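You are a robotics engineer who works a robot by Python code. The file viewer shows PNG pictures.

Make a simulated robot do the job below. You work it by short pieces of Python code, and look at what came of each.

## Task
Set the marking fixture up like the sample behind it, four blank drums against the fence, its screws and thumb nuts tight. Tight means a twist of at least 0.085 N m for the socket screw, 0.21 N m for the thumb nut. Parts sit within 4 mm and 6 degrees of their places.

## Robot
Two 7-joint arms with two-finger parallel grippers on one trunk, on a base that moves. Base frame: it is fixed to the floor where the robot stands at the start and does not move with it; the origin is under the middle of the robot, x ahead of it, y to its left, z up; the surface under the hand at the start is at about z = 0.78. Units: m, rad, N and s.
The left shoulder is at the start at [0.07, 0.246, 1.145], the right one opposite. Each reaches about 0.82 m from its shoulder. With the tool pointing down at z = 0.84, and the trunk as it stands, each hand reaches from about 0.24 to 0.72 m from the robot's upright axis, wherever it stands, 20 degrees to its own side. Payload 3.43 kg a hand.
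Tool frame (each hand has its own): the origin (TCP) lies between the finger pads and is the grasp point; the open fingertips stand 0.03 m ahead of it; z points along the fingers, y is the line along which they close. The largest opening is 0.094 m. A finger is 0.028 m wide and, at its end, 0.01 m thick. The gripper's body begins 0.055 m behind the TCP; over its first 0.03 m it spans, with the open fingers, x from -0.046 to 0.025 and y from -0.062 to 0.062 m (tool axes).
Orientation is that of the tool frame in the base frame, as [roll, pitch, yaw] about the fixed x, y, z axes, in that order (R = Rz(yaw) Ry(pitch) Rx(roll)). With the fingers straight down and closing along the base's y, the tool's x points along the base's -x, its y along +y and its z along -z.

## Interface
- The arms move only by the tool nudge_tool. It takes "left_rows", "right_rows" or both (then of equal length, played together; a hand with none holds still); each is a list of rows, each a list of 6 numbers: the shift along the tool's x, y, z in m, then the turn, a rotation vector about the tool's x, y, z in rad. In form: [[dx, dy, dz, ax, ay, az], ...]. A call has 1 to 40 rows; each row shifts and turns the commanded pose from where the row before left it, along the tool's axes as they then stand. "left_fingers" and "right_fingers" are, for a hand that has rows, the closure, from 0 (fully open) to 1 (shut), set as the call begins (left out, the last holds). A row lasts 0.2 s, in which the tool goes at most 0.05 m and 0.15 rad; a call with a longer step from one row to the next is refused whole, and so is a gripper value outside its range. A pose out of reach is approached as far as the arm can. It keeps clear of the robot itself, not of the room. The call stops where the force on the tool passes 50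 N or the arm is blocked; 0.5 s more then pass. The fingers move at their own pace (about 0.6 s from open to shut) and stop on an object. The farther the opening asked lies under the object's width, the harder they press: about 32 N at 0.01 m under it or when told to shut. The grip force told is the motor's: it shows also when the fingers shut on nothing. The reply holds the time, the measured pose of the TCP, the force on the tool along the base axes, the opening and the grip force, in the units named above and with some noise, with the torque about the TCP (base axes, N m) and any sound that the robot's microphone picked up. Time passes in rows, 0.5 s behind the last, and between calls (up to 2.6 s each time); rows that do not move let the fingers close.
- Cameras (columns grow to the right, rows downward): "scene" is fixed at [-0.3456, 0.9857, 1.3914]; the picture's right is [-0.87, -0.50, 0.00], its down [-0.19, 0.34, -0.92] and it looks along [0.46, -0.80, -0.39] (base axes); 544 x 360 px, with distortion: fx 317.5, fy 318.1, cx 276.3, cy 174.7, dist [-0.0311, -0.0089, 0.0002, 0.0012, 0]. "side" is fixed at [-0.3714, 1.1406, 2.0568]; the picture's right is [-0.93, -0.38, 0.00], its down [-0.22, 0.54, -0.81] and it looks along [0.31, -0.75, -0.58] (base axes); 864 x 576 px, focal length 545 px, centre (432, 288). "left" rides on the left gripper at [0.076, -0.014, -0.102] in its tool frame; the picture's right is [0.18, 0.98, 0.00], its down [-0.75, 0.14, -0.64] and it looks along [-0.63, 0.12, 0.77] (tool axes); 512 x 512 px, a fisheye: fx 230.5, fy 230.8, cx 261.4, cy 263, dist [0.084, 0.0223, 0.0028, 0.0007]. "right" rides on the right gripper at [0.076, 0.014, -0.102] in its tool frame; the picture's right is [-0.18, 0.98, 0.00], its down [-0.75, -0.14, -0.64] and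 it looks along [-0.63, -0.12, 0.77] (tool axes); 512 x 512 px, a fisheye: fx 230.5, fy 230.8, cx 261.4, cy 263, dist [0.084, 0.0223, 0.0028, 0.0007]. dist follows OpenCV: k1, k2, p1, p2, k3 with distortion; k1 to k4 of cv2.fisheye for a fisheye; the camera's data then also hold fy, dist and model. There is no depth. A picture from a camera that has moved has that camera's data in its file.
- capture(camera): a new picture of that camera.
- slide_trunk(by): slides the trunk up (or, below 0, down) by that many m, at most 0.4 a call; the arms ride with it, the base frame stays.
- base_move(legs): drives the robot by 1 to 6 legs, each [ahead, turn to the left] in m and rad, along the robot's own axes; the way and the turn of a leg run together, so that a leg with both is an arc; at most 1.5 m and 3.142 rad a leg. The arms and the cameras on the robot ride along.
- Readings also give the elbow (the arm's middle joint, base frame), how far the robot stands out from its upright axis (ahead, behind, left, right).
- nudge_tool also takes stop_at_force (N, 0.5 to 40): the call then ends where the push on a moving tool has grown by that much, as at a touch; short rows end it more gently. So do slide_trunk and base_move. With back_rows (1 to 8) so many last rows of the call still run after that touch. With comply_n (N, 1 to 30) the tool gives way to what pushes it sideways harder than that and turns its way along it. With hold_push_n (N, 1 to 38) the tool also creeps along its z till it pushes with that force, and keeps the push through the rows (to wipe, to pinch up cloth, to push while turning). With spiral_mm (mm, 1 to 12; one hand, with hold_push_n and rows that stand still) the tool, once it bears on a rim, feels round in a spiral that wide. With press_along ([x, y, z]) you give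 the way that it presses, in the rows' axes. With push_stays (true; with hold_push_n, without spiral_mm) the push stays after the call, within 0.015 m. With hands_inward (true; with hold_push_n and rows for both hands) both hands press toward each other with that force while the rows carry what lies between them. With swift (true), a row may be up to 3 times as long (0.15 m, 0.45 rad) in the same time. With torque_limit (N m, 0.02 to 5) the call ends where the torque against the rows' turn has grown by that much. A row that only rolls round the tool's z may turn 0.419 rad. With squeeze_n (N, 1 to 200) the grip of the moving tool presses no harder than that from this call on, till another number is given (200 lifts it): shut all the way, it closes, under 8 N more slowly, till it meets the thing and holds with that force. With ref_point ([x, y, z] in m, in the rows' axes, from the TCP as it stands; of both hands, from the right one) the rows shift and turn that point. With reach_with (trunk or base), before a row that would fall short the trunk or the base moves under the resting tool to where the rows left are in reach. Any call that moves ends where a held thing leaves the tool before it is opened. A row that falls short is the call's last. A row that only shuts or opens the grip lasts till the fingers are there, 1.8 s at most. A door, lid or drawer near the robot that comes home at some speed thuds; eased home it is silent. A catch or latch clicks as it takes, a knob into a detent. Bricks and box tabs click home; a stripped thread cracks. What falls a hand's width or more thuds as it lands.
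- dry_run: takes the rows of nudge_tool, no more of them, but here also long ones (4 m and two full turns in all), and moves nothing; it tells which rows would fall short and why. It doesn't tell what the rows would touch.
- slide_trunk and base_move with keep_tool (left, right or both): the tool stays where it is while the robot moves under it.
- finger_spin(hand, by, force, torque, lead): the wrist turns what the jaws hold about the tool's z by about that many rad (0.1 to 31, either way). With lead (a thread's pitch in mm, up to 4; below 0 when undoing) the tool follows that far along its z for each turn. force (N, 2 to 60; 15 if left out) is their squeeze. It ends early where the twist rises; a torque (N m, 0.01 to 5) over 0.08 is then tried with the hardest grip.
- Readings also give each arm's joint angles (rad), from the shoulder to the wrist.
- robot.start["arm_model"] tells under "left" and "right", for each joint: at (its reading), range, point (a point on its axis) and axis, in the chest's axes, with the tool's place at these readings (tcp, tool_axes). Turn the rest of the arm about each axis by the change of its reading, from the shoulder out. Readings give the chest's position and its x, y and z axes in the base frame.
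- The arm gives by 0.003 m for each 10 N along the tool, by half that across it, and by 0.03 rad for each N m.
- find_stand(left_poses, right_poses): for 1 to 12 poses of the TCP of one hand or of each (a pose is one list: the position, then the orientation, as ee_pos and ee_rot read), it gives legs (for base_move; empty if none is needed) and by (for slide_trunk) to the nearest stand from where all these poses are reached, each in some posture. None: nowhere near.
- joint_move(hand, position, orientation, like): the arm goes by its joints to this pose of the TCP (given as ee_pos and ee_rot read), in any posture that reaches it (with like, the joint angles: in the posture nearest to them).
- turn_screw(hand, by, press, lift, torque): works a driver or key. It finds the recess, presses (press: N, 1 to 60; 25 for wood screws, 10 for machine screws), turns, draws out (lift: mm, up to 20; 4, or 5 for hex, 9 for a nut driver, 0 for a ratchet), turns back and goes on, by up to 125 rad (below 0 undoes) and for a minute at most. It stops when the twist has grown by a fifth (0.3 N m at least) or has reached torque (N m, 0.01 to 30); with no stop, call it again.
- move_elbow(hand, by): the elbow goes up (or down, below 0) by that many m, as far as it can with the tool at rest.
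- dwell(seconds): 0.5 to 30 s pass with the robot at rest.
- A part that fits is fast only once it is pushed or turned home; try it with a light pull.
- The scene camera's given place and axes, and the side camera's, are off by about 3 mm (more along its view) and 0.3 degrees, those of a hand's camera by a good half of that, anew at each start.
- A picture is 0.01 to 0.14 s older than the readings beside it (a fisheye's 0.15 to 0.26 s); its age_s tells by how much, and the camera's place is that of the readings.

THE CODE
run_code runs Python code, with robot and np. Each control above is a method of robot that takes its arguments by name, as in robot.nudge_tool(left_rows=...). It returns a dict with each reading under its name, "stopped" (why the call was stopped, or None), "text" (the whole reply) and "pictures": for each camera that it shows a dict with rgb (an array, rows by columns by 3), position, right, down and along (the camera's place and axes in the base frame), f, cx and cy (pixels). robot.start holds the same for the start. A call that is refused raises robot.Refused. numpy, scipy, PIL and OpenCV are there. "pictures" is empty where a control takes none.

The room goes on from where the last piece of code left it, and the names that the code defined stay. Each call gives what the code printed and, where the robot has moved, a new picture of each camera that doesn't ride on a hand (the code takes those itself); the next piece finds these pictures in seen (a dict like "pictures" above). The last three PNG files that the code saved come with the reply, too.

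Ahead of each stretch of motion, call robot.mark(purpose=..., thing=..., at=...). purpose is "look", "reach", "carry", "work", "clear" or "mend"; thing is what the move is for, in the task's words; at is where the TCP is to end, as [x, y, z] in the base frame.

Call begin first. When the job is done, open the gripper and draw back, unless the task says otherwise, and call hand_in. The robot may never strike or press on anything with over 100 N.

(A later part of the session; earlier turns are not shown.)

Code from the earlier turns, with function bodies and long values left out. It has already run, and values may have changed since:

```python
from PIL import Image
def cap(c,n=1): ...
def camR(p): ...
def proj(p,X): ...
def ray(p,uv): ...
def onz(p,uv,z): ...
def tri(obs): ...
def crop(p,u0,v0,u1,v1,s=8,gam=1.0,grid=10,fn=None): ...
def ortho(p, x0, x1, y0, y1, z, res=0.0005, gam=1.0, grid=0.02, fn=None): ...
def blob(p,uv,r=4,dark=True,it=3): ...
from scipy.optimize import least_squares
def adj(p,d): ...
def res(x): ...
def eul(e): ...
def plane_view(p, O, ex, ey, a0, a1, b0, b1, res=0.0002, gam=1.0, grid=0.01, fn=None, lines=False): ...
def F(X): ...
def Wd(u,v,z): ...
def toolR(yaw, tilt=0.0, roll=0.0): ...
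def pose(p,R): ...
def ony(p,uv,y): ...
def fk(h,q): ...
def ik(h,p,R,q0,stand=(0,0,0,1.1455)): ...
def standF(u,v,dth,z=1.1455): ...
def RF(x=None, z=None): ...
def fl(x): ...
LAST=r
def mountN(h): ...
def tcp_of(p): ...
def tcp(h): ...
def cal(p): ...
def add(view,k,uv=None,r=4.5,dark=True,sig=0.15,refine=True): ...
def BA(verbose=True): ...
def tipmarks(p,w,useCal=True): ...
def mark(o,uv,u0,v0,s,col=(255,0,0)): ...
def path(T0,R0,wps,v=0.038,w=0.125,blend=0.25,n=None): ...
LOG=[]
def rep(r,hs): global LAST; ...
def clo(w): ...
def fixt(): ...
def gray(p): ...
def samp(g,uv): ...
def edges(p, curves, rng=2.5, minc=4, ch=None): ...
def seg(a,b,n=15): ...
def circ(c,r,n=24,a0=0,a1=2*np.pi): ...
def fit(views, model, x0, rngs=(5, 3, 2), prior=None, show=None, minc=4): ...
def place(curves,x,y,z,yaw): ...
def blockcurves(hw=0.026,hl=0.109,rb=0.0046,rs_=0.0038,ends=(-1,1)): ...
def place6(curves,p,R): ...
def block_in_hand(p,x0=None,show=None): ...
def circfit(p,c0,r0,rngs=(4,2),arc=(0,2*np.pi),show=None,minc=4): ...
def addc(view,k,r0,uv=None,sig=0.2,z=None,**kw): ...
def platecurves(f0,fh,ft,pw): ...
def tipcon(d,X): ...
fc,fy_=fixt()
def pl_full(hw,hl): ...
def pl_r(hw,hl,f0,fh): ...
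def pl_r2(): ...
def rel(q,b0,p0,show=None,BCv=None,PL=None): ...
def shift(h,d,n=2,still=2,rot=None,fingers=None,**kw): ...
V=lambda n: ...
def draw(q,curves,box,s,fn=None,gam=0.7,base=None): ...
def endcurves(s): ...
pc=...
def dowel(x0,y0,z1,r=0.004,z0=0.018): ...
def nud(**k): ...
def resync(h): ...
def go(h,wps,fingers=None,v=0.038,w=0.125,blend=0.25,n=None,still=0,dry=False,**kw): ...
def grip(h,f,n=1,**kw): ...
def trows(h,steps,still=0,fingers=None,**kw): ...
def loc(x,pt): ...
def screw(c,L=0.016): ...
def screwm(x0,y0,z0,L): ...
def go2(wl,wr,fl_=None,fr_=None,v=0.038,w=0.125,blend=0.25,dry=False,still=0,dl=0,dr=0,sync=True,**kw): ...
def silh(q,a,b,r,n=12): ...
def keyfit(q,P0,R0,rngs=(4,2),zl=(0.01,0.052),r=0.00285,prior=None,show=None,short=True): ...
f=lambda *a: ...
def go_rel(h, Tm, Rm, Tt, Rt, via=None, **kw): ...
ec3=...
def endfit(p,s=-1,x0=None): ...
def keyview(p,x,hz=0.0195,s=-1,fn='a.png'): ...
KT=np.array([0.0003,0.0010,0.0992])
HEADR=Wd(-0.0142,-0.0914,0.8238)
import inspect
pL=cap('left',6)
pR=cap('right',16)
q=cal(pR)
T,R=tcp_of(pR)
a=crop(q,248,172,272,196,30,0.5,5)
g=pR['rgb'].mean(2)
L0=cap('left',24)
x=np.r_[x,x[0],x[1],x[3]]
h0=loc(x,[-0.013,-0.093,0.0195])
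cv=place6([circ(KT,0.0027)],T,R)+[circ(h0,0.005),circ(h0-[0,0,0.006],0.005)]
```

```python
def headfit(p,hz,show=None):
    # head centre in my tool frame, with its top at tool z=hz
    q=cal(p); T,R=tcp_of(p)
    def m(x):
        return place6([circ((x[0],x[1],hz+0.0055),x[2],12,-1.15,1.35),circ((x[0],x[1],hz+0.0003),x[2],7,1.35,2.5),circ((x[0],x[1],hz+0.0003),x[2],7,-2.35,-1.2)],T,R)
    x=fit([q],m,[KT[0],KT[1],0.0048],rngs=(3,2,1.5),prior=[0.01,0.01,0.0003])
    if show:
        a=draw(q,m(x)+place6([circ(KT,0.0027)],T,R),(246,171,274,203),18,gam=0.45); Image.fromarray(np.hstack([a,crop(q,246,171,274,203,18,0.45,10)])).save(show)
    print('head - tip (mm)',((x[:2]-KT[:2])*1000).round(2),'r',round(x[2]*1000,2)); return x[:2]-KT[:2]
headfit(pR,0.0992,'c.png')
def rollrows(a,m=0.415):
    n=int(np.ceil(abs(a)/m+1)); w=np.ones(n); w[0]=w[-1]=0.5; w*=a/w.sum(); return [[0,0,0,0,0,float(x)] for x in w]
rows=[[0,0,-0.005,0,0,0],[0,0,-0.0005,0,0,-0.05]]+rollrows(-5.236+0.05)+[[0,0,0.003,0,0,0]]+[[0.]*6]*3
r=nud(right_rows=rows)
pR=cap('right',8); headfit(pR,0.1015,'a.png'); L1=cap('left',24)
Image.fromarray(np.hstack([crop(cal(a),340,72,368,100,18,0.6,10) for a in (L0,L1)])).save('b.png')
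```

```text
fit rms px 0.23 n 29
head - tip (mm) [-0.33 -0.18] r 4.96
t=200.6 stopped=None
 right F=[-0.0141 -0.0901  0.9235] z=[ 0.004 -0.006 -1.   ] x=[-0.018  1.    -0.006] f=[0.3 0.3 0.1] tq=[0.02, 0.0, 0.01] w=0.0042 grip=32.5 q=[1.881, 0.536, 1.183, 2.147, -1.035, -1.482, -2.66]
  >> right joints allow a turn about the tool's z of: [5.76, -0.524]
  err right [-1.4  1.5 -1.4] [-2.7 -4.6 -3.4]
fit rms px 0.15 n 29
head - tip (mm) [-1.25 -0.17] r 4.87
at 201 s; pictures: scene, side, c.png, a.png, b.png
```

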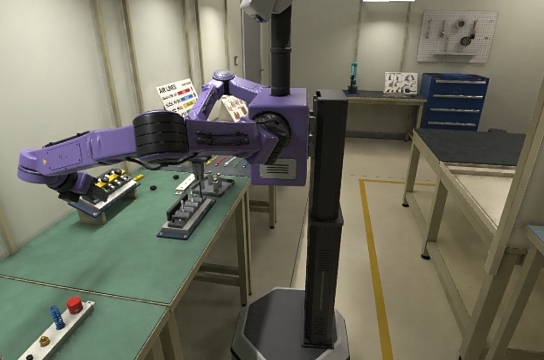

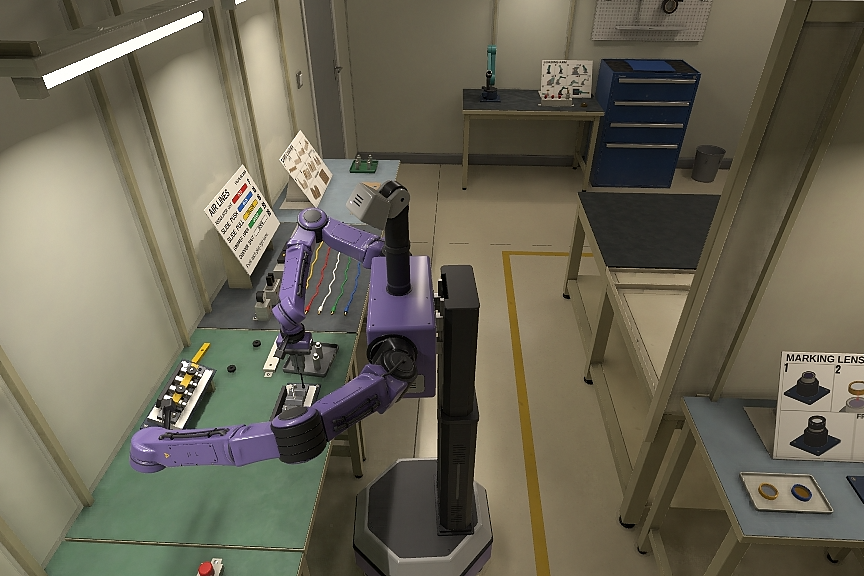

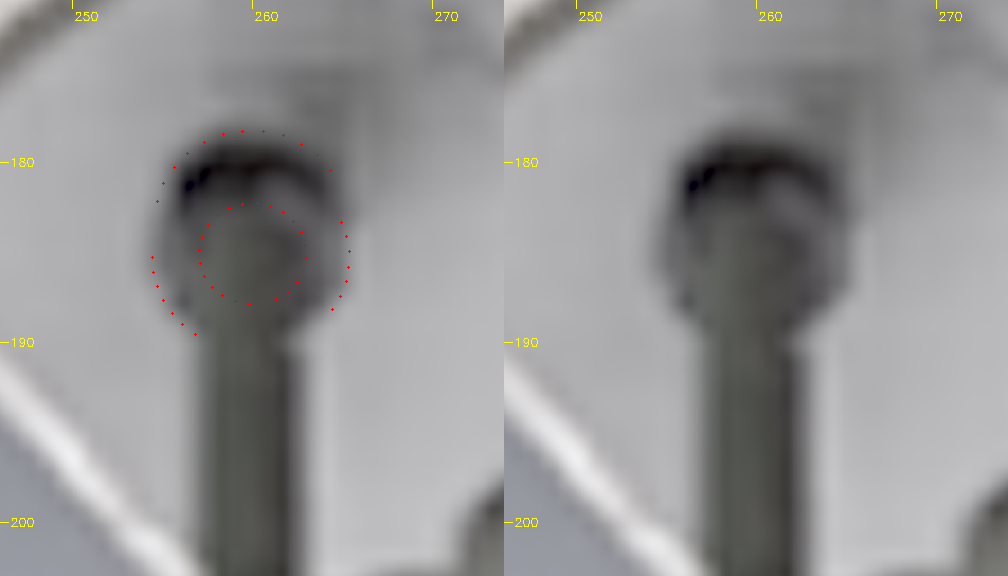

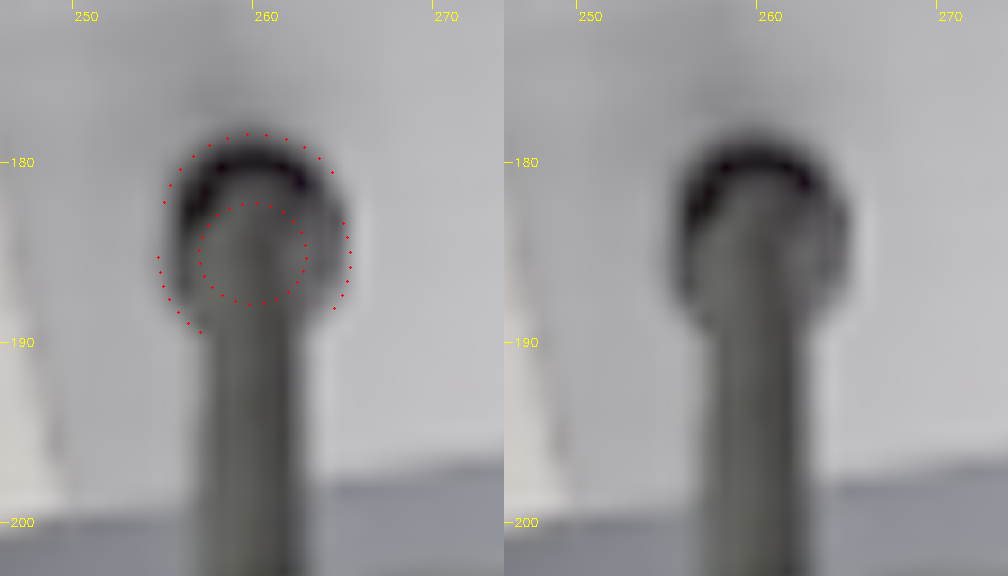

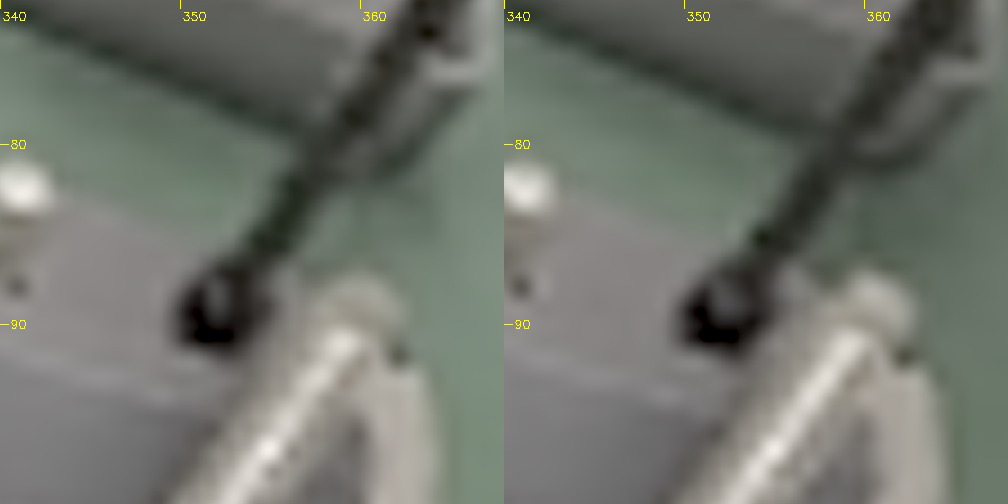

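```python
rows=[[-0.0006,-0.0002,0.0008,0,0,0]]+[[0,0,0,0,0,0.18]]*6+[[0,0,0,0,0,0.36]]*11+[[0,0,0,0,0,0.196]]+[[0.]*6]*2
r=nud(right_rows=rows,hold_push_n=4,torque_limit=0.2); print(r.get('right_mean force'))
pR=cap('right',8); headfit(pR,0.0992,'a.png'); L2=cap('left',24)
Image.fromarray(np.hstack([crop(cal(a),340,72,368,100,18,0.6,10) for a in (L0,L2)])).save('b.png')
```

```text
t=205.0 stopped=None
 right F=[-0.0134 -0.0904  0.9189] z=[ 0.001 -0.003 -1.   ] x=[-0.871  0.491 -0.002] f=[1.1 0.  0.2] tq=[0.05, -0.08, -0.02] w=0.0042 grip=31.9 q=[2.738, -0.302, 0.508, 2.149, 0.243, -0.578, 1.257]
  >> right joints allow a turn about the tool's z of: [0.0, -5.585]
  err right [ 0.   1.2 -4.7] [0.8 0.2 4.2]
[0.28, 0.57, 0.98]
fit rms px 0.17 n 29
head - tip (mm) [-0.12  0.24] r 4.84
at 205 s; pictures: scene, side, a.png, b.png
```

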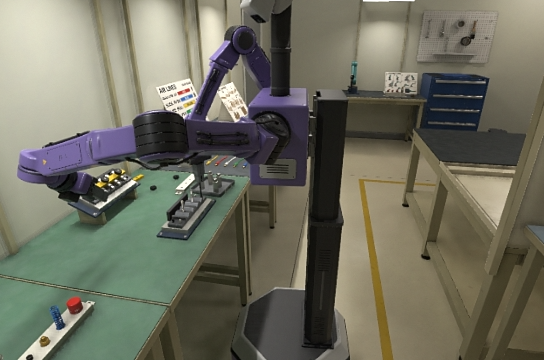

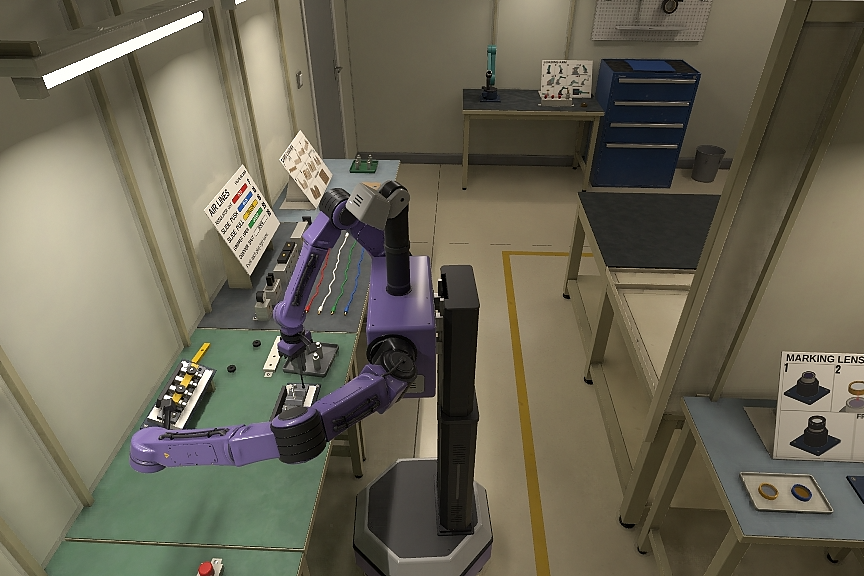

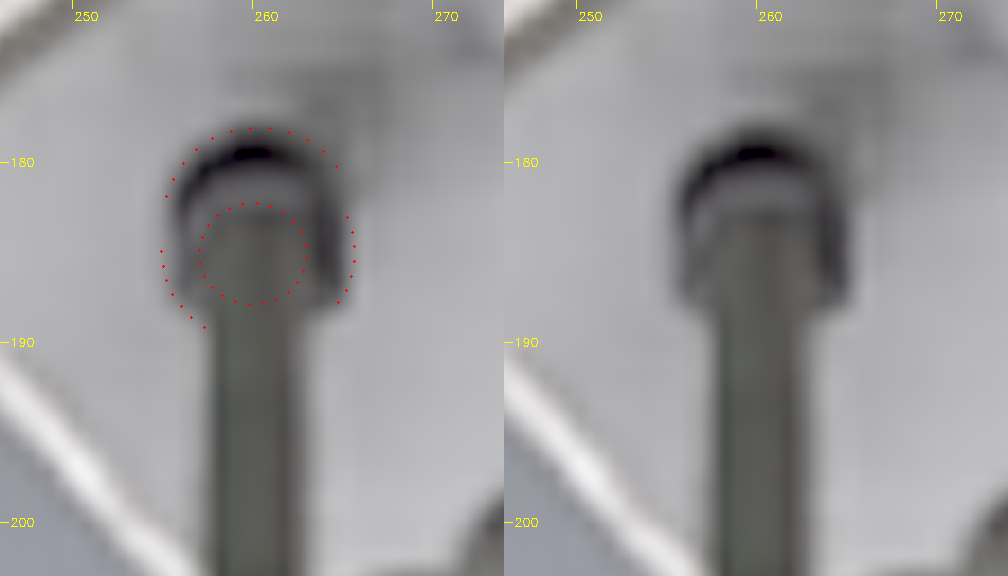

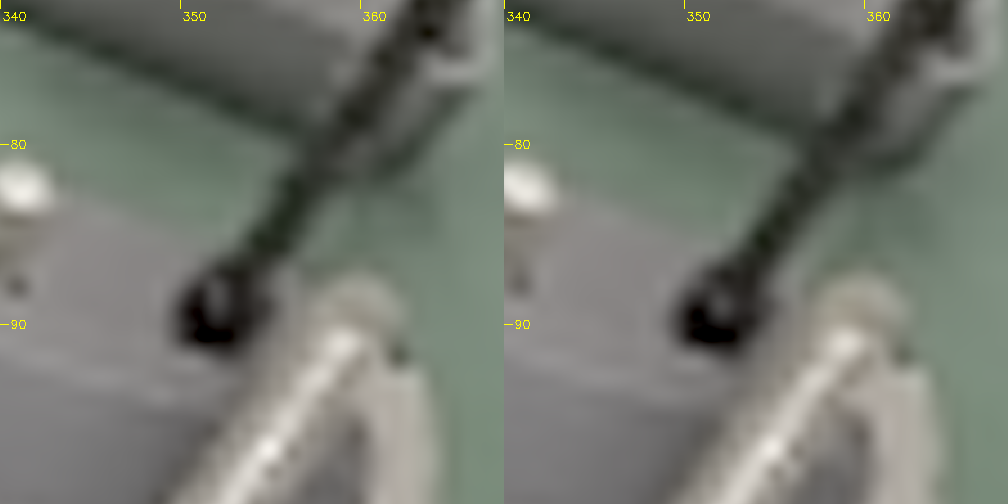

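```python
def lshift(A,B,c=(352,89.5),hw=4):
    from scipy.ndimage import map_coordinates
    q=cal(A); hp=HEADR; d=(proj(q,(hp-[0,0,0.001])[None])-proj(q,hp[None]))[0]
    ga,gb=A['rgb'].mean(2),B['rgb'].mean(2)
    def sh(c,mask):
        uu,vv=np.meshgrid(np.arange(-hw,hw+.1,.5),np.arange(-hw,hw+.1,.5)); m=mask(uu,vv); uu=uu[m]+c[0]; vv=vv[m]+c[1]
        a=map_coordinates(ga,[vv,uu],order=3)
        return least_squares(lambda x:x[2]*map_coordinates(gb,[vv+x[1],uu+x[0]],order=3)+x[3]-a,[0,0,1,0],diff_step=None).x[:2]
    s=sh(c,lambda u,v:(u*d[0]+v*d[1]>0.0)&(u*u+v*v<hw*hw)); s0=sh((341,82.5),lambda u,v:u*u+v*v<hw*hw)
    print('px/mm',d.round(2),'shift',s.round(2),'ref',s0.round(2),'sunk mm',round(float((s-s0)@d/(d@d)),2))
lshift(L0,L1); lshift(L0,L2)
pIn=pR
rows=[[0,0,-0.0055,0,0,0],[0,0,-0.001,0,0,0]]+rollrows(-5.236)+[[0,0,0.0015,0,0,0]]+[[0.]*6]*3
r=nud(right_rows=rows)
pR=cap('right',8); headfit(pR,0.1000,'a.png')
```

```text
px/mm [-0.24  0.37] shift [0.01 0.02] ref [-0.01  0.02] sunk mm -0.01
px/mm [-0.24  0.37] shift [-0.16 -0.01] ref [-0.05 -0.01] sunk mm 0.15
t=209.1 stopped=None
 right F=[-0.0146 -0.091   0.925 ] z=[ 0.001 -0.007 -1.   ] x=[-0.01   1.    -0.007] f=[-0.6 -0.9 -0.2] tq=[0.01, 0.02, -0.02] w=0.0042 grip=32.1 q=[1.906, 0.536, 1.168, 2.152, -1.023, -1.466, -2.665]
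  >> right joints allow a turn about the tool's z of: [5.76, -0.524]
  err right [-1.2 -0.6  1.1] [ 0.  -4.8  3.8]
fit rms px 0.14 n 29
head - tip (mm) [1.3  0.83] r 4.79
at 209 s; pictures: scene, side, a.png
```

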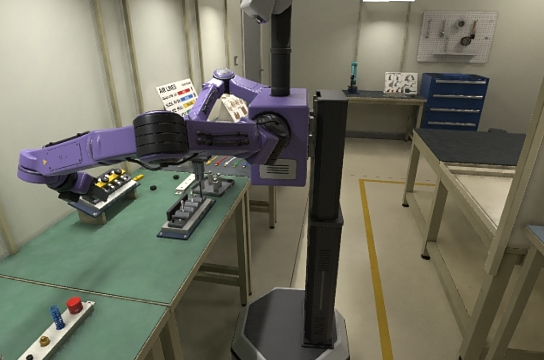

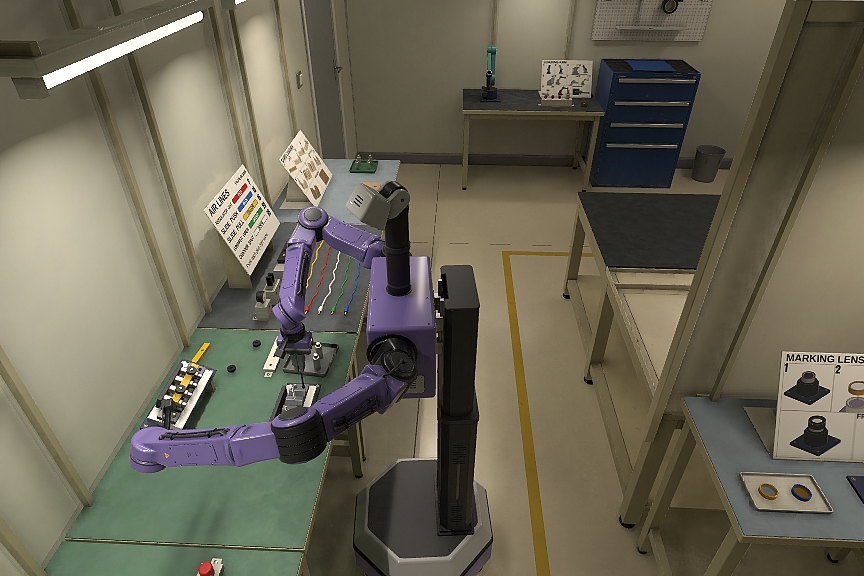

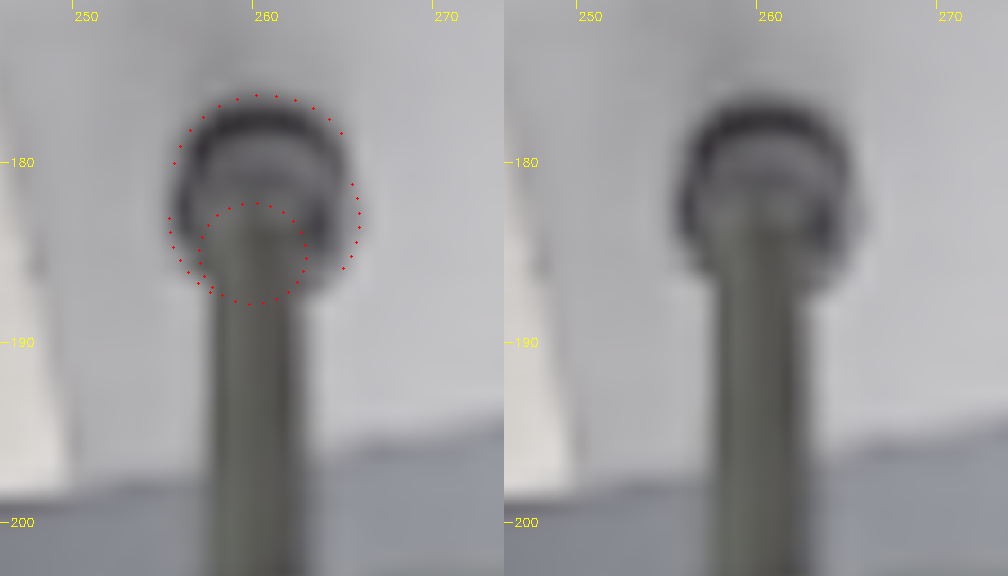

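```python
L3=cap('left',24); lshift(L0,L3); lshift(L1,L3)
a=[crop(z,215,140,315,240,5,0.6,10) for z in (q,cal(pIn))]
Image.fromarray(np.hstack(a)).save('a.png')
print(pIn.get('age_s'),q.get('age_s'))
from scipy.ndimage import map_coordinates
def pshift(A,B,c,hw=5):
    ga,gb=A['rgb'].mean(2),B['rgb'].mean(2); uu,vv=np.meshgrid(np.arange(-hw,hw+.1,.5)+c[0],np.arange(-hw,hw+.1,.5)+c[1]); a=map_coordinates(ga,[vv.ravel(),uu.ravel()],order=3)
    return least_squares(lambda x:x[2]*map_coordinates(gb,[vv.ravel()+x[1],uu.ravel()+x[0]],order=3)+x[3]-a,[0,0,1,0]).x[:2].round(2)
Tq,Rq=tcp_of(pIn)
for c in [(220,166),(214,174),(239,181),(270,159),(310,131),(283,148),(277,203)]:
    X=onz(q,c,0.808) ; print(c,pshift(q,pIn,c),(proj(cal(pIn),np.array([X]))[0]-c).round(2))
Image.fromarray(np.hstack([crop(cal(a),335,15,425,105,5,0.6,10) for a in (L0,L2)])).save('b.png')
```

```text
px/mm [-0.24  0.37] shift [0.   0.03] ref [-0.01  0.03] sunk mm -0.01
px/mm [-0.24  0.37] shift [-0.01  0.02] ref [0.01 0.01] sunk mm 0.04
0.238 0.241
(220, 166) [ 0.52 -0.98] [-1.    2.53]
(214, 174) [ 0.19 -1.17] [-1.04  2.59]
(239, 181) [ 0.3  -0.28] [-0.77  2.64]
(270, 159) [1.18 0.2 ] [-0.46  2.46]
(310, 131) [2.21 1.16] [0.04 2.17]
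(283, 148) [1.1  0.08] [-0.3   2.36]
(277, 203) [0.09 0.5 ] [-0.36  2.75]
at 209 s; pictures: a.png, b.png
```

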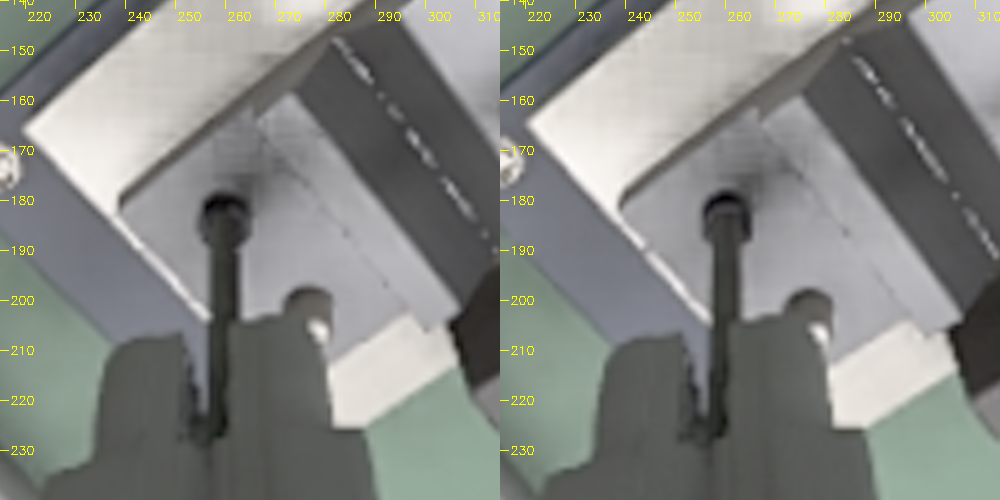

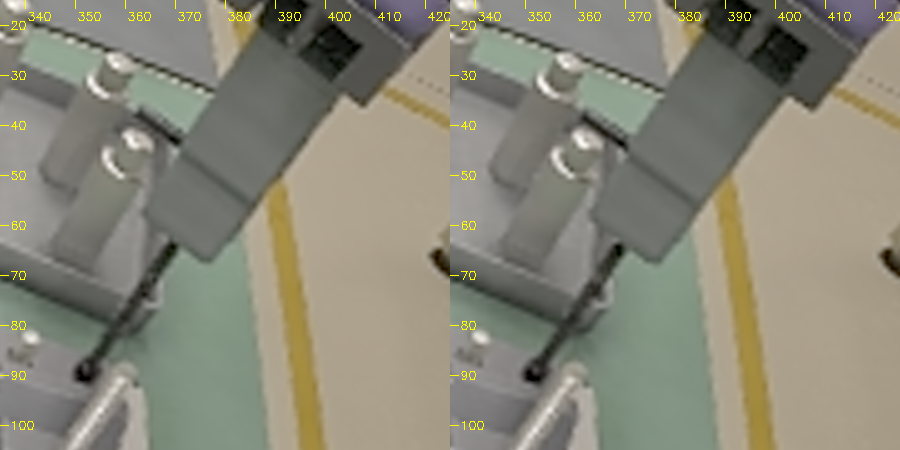

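```python
rows=[[0.0007,0.0006,0.001,0,0,0]]+[[0.]*6]*5
r=nud(right_rows=rows,hold_push_n=3); print(r.get('right_mean force'))
pR=cap('right',8); headfit(pR,0.0992,'a.png')
```

```text
t=210.5 stopped=None
 right F=[-0.0135 -0.0894  0.9195] z=[ 0.    -0.009 -1.   ] x=[-0.013  1.    -0.009] f=[-0.5 -0.2  0.2] tq=[-0.08, 0.02, 0.01] w=0.0042 grip=32.0 q=[1.897, 0.527, 1.161, 2.145, -1.037, -1.459, -2.665]
  >> right joints allow a turn about the tool's z of: [5.585, -0.524]
  err right [-0.2  0.5 -3.8] [ 1.1 -5.8  0.2]
[0.03, -0.35, 0.63]
fit rms px 0.14 n 29
head - tip (mm) [-0.58  0.24] r 4.8
at 211 s; pictures: scene, side, a.png
```

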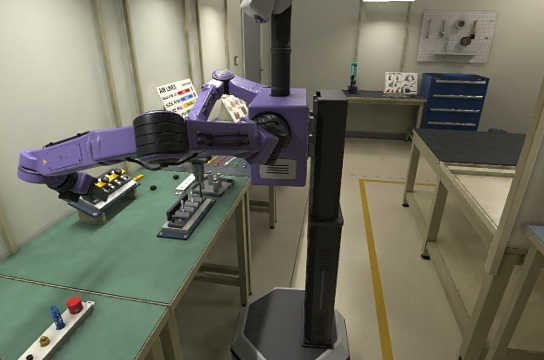

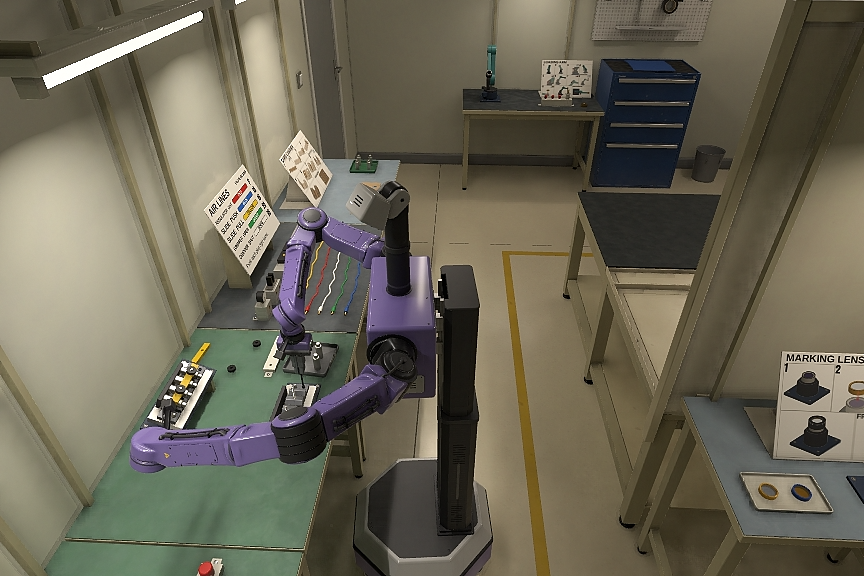

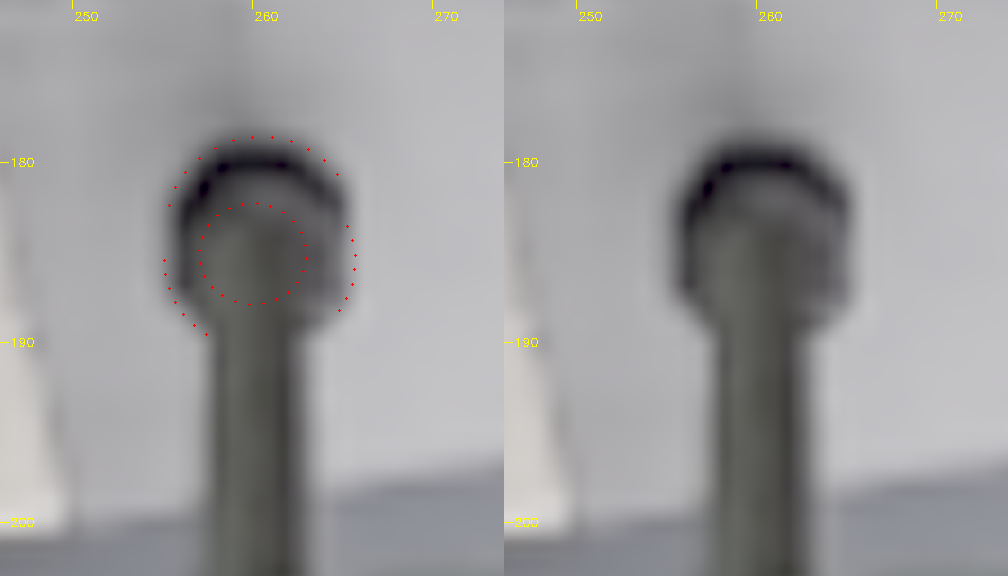

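```python
rows=[[0,0,0.0008,0,0,0.06]]+[[0,0,0,0,0,0.25]]+[[0,0,0,0,0,0.39]]*6+[[0,0,0.0005,0,0,0.148]]+[[0,0,0,0,0,0.38]]*6+[[0,0,0,0,0,0.158]]+[[0.]*6]*2
print(sum(a[5] for a in rows))
r=nud(right_rows=rows,torque_limit=0.2); print(r.get('right_mean force'))
pR=cap('right',8); headfit(pR,0.0965,'a.png'); L4=cap('left',24); lshift(L0,L4)
Image.fromarray(np.hstack([crop(cal(a),340,72,368,100,18,0.6,10) for a in (L0,L4)])).save('b.png')
```

```text
5.236
t=214.3 stopped=None
 right F=[-0.0136 -0.0898  0.9191] z=[-0.002 -0.004 -1.   ] x=[-0.872  0.489 -0.   ] f=[-0.4 -0.9  0.1] tq=[-0.05, 0.0, 0.03] w=0.0042 grip=32.1 q=[2.684, -0.22, 0.534, 2.142, 0.028, -0.586, 1.44]
  >> right joints allow a turn about the tool's z of: [0.349, -5.76]
  err right [-0.1 -0.4  0.9] [0.8 2.7 0.3]
[0.53, -0.54, 0.45]
fit rms px 0.04 n 29
head - tip (mm) [-0.66 -0.04] r 4.83
px/mm [-0.24  0.37] shift [-0.04 -0.01] ref [-0.01 -0.04] sunk mm 0.08
at 214 s; pictures: scene, side, a.png, b.png
```

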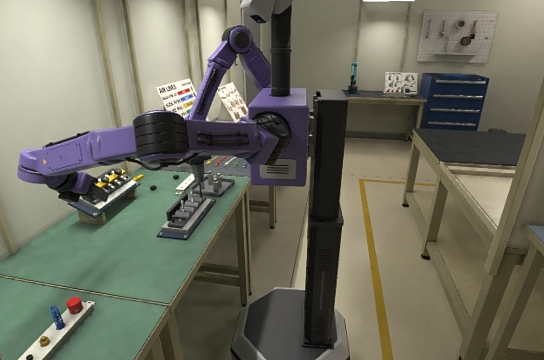

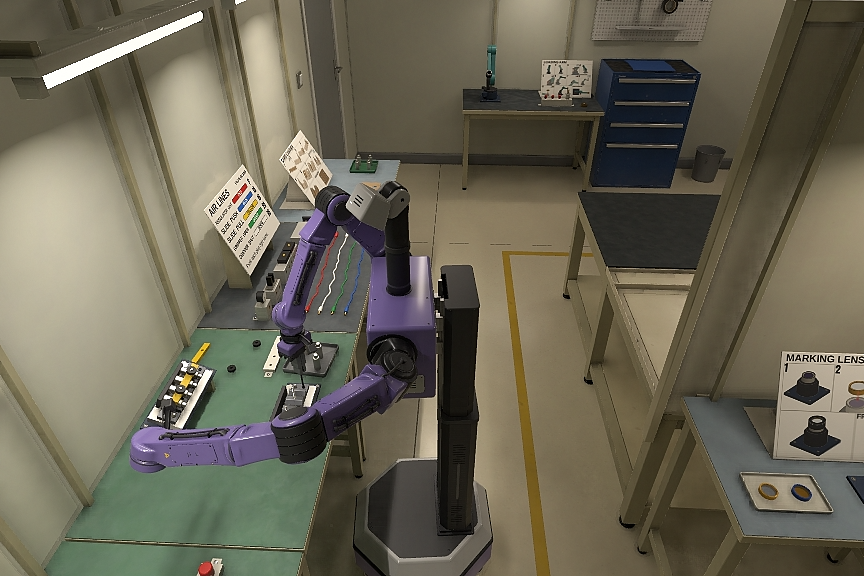

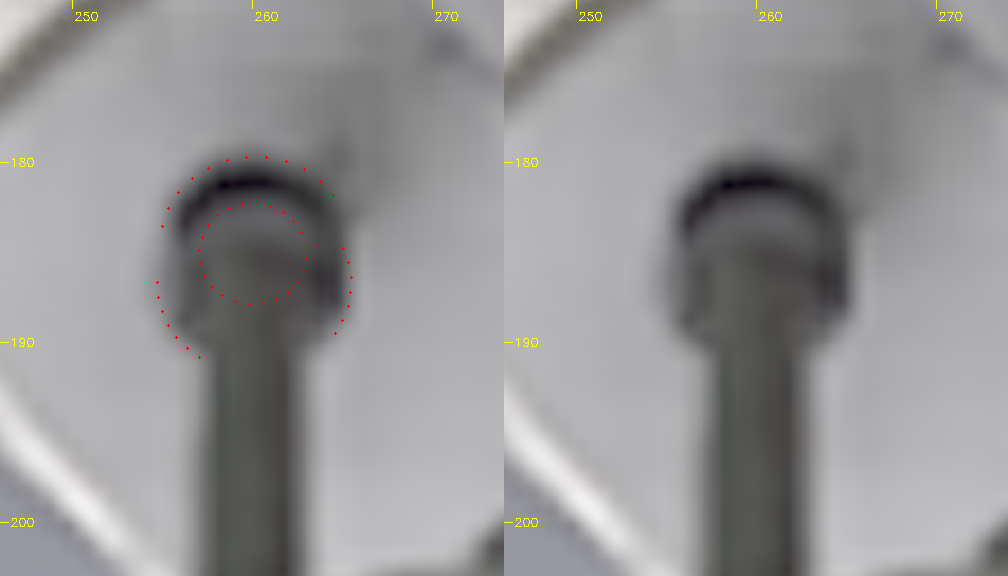

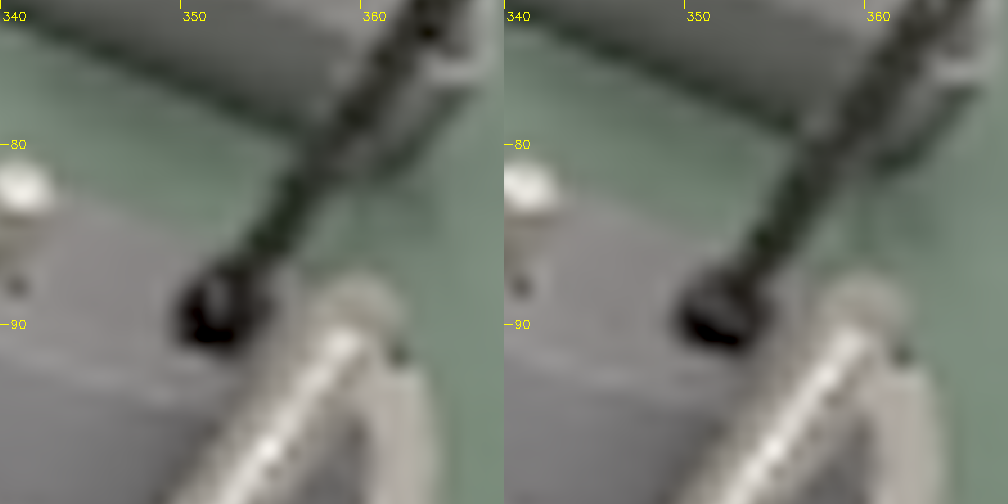

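```python
qL=cal(L4)
xl=fit([qL],lambda x:place(pc+ec3,*x[:4]),[*Wd(-0.0013,0.0012,0.804),fy_],rngs=(3,2,1.5),prior=[0.003,0.003,0.0005,0.003]); xl=np.r_[xl,xl[0],xl[1],xl[3]]; print(F(xl[:3]))
cv=[circ(loc(xl,[0.013,-0.093,z]),0.005,16) for z in(0.01,0.024)]+[circ(loc(xl,[-0.013,-0.093,z]),r_,16) for z,r_ in((0.01,0.0043),(0.0195,0.005))]+place(pc+ec3,*xl[:4])
box=(332,74,364,98)
a=draw(qL,cv,box,18,gam=0.55)
ims=[a]+[crop(cal(z),*box,18,0.55,10) for z in (L4,L0,L3)]
Image.fromarray(np.vstack([np.hstack(ims[:2]),np.hstack(ims[2:])])).save('a.png')
for z in (L0,L3,L4): print(np.round(z['rgb'].mean(2)[84:94,347:358]).astype(int))
```

```text
fit rms px 0.43 n 104
[-6.65412128e-04  2.05125627e-03  8.03675159e-01]
[[ 86  79  77  76  75  73  78  61  24  11  27]
 [ 90  89  86  82  81  80  72  25  13  17  41]
 [ 89  88  87  86  79  64  39  18  13  28  61]
 [ 88  87  88  84  59  23  10  14  34  66  55]
 [ 88  88  91  58  18  37  11  19  49  79  72]
 [ 87  87  81  26   2  29  10  15  33  78  89]
 [ 87  87  73  25   1   6   4  15  48  82  95]
 [ 90  92  81  36   7   2   8  36  70  86 108]
 [ 88  89  86  87  80  48  39  57  80 100 113]
 [ 94  90  83  78  79  78  68  65  90 109 165]]
[[ 83  78  74  74  73  70  75  61  27  16  27]
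 [ 88  87  83  80  79  76  66  18   9  16  33]
 [ 85  85  85  86  86  83  52  17  11  23  47]
 [ 86  86  87  86  64  29  21  13  26  64  50]
 [ 85  86  90  70  36  14   7  29  50  76  71]
 [ 85  86  80  26   7  36  17   8  33  71  78]
 [ 83  86  68  21   0   6  15  16  43  74  89]
 [ 82  83  70  32   7   1   1  34  75  83 108]
 [ 81  82  79  82  77  43  26  53  79  98 113]
 [ 85  81  77  77  78  78  70  67  93 109 168]]
[[ 88  80  75  74  74  73  77  57  24  13  25]
 [ 89  88  85  80  79  80  71  20  13  18  45]
 [ 87  86  85  86  86  82  47  17  13  32  64]
 [ 87  86  87  82  58  36  23  13  31  66  66]
 [ 87  88  90  56  33  20   7  22  61  81  73]
 [ 86  87  76  25  26  29  14  16  44  81  76]
 [ 86  86  62  14   0  14  21  16  47  78  86]
 [ 88  90  81  40  11   2   3  32  69  78  98]
 [ 86  87  88  85  76  58  40  55  72  91 108]
 [ 93  88  86  74  74  72  63  62  84  97 160]]
at 214 s; pictures: a.png
```

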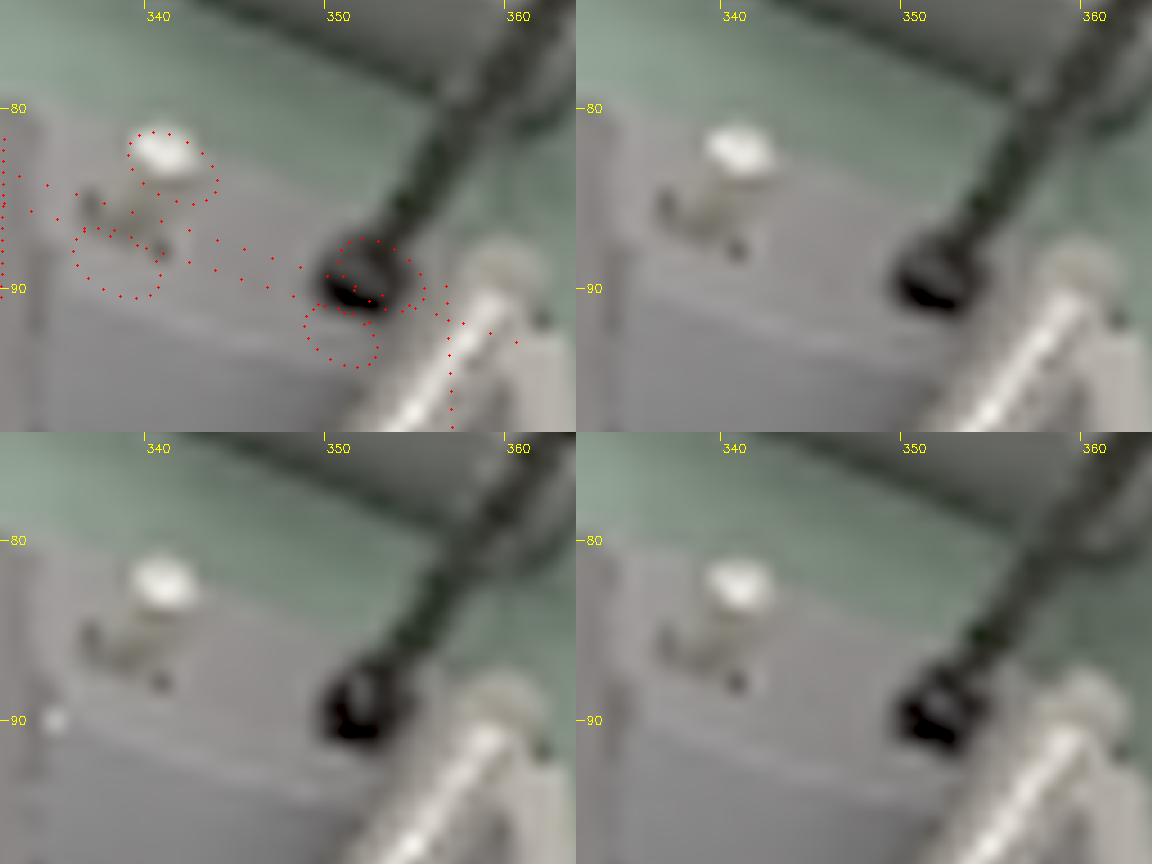

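```python
def tipF():
    T,R=tcp('right'); return F(T+R@np.array([0,0,0.0992]))
def windback(a,lift=0.0045):
    return nud(right_rows=[[0,0,-lift,0,0,0],[0,0,-0.0003,0,0,0]]+rollrows(-a)+[[0.]*6]*3)
def setin(ztop,tgt=(-0.0003,0.0001),show='a.png',n=5):
    p=cap('right',8); T,R=tcp_of(p); gap=T[2]-ztop
    d=headfit(p,0.0992+gap,show)-np.array(tgt); t=tipF()
    db=(R.T@(Wd(*TIPXY,t[2])-Wd(*t)))[:2]
    print('gap',round(gap*1000,1),'cam',(d*1000).round(2),'believed',(db*1000).round(2))
    d=0.6*d+0.4*db
    r=nud(right_rows=[[float(d[0]),float(d[1]),0.0005,0,0,0]]+[[0.]*6]*n,hold_push_n=3)
    z=tcp('right')[0][2]; print('depth',round((ztop-z)*1000,1),tipF().round(4)); return ztop-z
def stroke(a=5.236,lim=0.2,m=0.39,feed=0.0008):
    n=int(np.ceil((a-0.6)/m/2)); s=(a-0.6)/(2*n)
    rows=[[0,0,feed,0,0,0.06],[0,0,0,0,0,0.24]]+[[0,0,0,0,0,s]]*n+[[0,0,0.0005,0,0,0.148]]+[[0,0,0,0,0,s]]*n+[[0,0,0,0,0,0.152]]+[[0.]*6]*2
    r=nud(right_rows=rows,torque_limit=lim); print(tipF().round(4)); return r
TIPXY=(-0.0136,-0.0903); ZTOP=0.9215
windback(5.236); dep=setin(ZTOP)
pR=cap('right',8); headfit(pR,0.0992-max(dep,0),'b.png')
```

```text
t=218.2 stopped=None
 right F=[-0.0141 -0.09    0.9235] z=[ 0.001 -0.007 -1.   ] x=[-0.016  1.    -0.007] f=[-0.7  0.5  0.5] tq=[0.0, -0.03, -0.03] w=0.0042 grip=31.7 q=[1.876, 0.539, 1.192, 2.147, -1.03, -1.491, -2.656]
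  >> right joints allow a turn about the tool's z of: [5.76, -0.524]
  err right [-0.6 -0.4  0.1] [-0.1 -2.  -2.2]
fit rms px 0.14 n 29
head - tip (mm) [-1.06  0.5 ] r 4.92
gap 2.0 cam [-0.76  0.4 ] believed [0.31 0.44]
t=219.8 stopped=None
 right F=[-0.0132 -0.0887  0.9177] z=[ 0.001 -0.007 -1.   ] x=[-0.012  1.    -0.007] f=[-0.2 -0.8  1.8] tq=[0.0, 0.04, 0.01] w=0.0042 grip=31.3 q=[1.868, 0.538, 1.183, 2.143, -1.047, -1.48, -2.656]
  >> right joints allow a turn about the tool's z of: [5.76, -0.524]
  err right [ 0.2  1.4 -5.2] [-0.8 -2.   1.5]
depth 3.8 [-0.0131 -0.0893  0.8185]
fit rms px 0.14 n 29
head - tip (mm) [-0.28  0.28] r 4.73
at 220 s; pictures: scene, side, a.png, b.png
```

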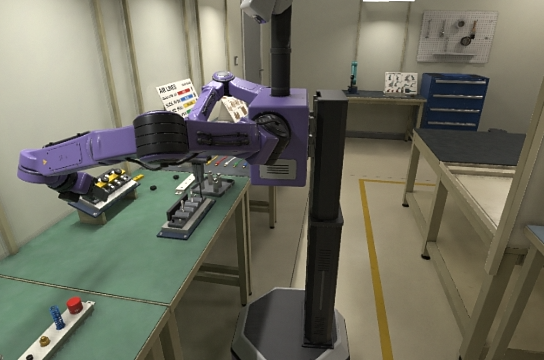

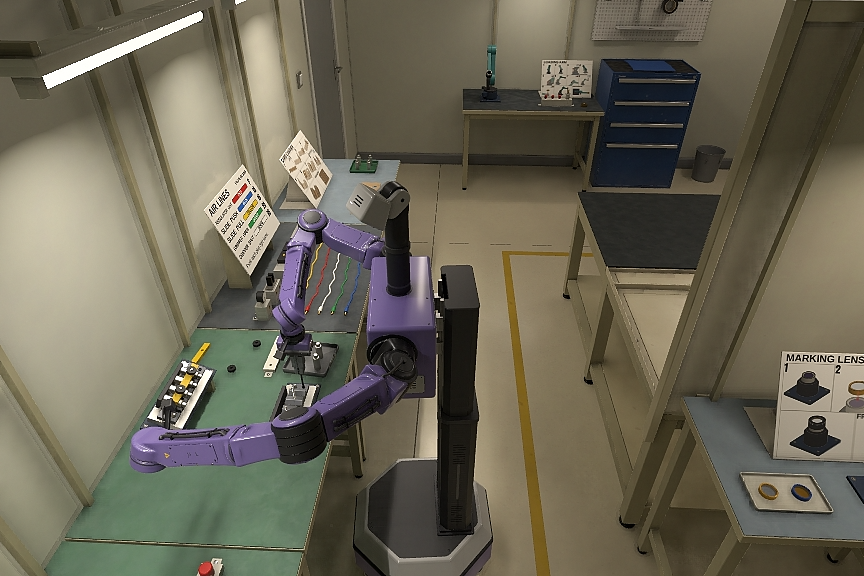

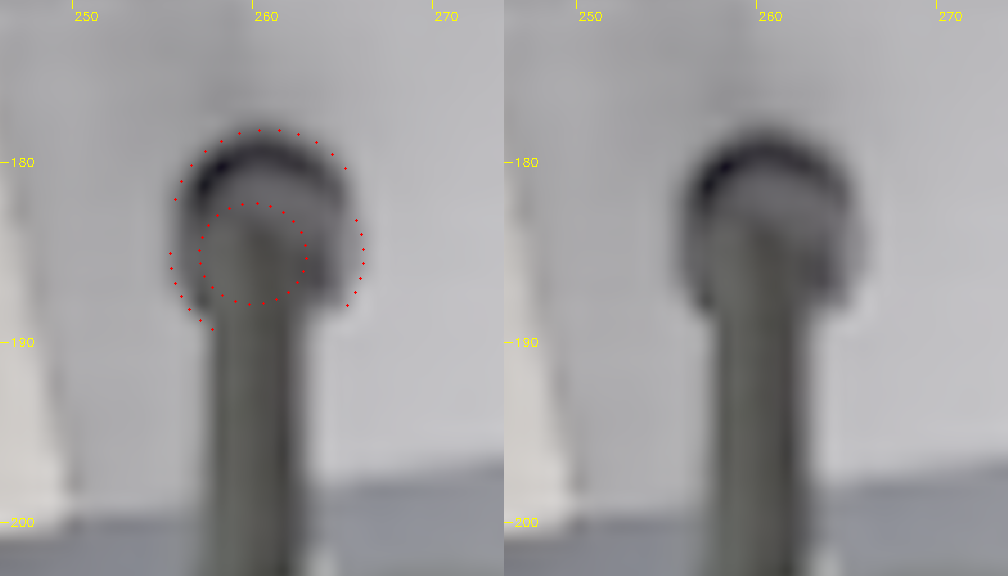

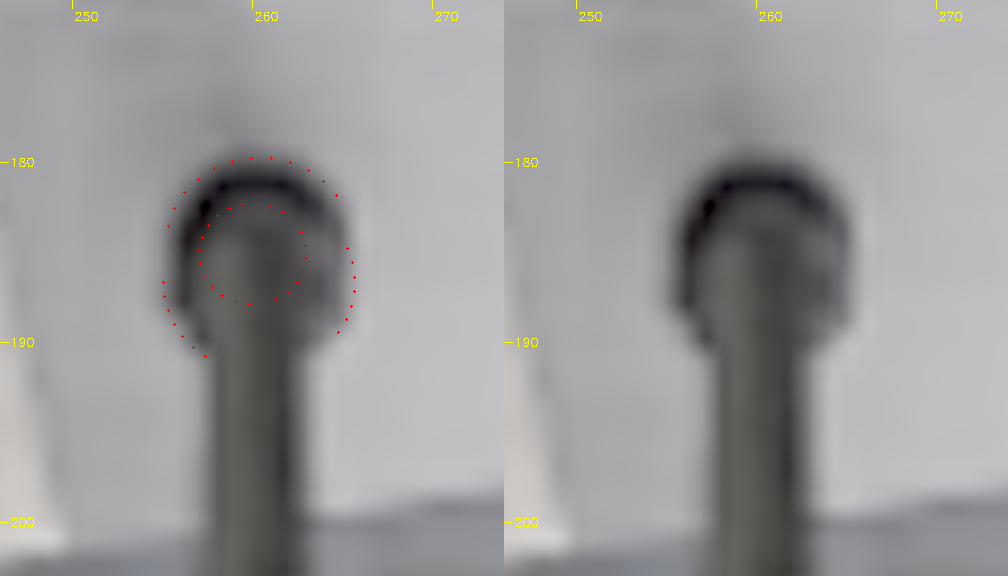

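```python
TIPXY=(-0.0133,-0.0898)
for i in range(2):
    r=stroke(feed=0.0)
    if r['stopped']: break
    ZTOP-=0.00083
    windback(5.236,lift=float(ZTOP+0.002-tcp('right')[0][2])); dep=setin(ZTOP,tgt=(-0.0004,0.0002))
    if dep<0.002: break
pR=cap('right',8); headfit(pR,0.0992-max(dep,0),'b.png')
```

```text
t=224.3 stopped=None
 right F=[-0.0143 -0.0906  0.9175] z=[ 0.001 -0.004 -1.   ] x=[-0.875  0.483 -0.003] f=[-0.4 -0.5  0.3] tq=[-0.09, -0.05, 0.11] w=0.0044 grip=32.8 q=[2.662, -0.195, 0.541, 2.143, -0.047, -0.581, 1.491]
  >> right joints allow a turn about the tool's z of: [0.524, -5.76]
  err right [-1.1 -2.   0.3] [-1.   0.6 -5.8]
[-0.0142 -0.0911  0.8183]
t=228.2 stopped=None
 right F=[-0.014  -0.0902  0.9212] z=[ 0.004 -0.003 -1.   ] x=[-0.015  1.    -0.003] f=[0.4 0.8 0.2] tq=[0.0, -0.02, 0.03] w=0.0043 grip=32.0 q=[1.847, 0.552, 1.206, 2.15, -1.054, -1.504, -2.646]
  >> right joints allow a turn about the tool's z of: [5.934, -0.524]
  err right [-0.4 -0.7 -1.6] [-3.5  2.1  0. ]
fit rms px 0.14 n 29
head - tip (mm) [-0.2   0.34] r 4.72
gap 0.5 cam [0.2  0.14] believed [0.66 0.31]
t=229.6 stopped=None
 right F=[-0.0136 -0.0903  0.9208] z=[ 0.003 -0.005 -1.   ] x=[-0.013  1.    -0.005] f=[-1.5 -0.4  2. ] tq=[-0.04, 0.03, -0.06] w=0.0043 grip=31.8 q=[1.845, 0.548, 1.203, 2.149, -1.058, -1.501, -2.644]
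  >> right joints allow a turn about the tool's z of: [5.934, -0.524]
  err right [ 0.  -1.  -0.9] [-1.9 -0.6  1.7]
depth -0.1 [-0.0132 -0.0908  0.8216]
fit rms px 0.12 n 29
head - tip (mm) [-0.63  0.24] r 4.77
at 230 s; pictures: scene, side, a.png, b.png
```

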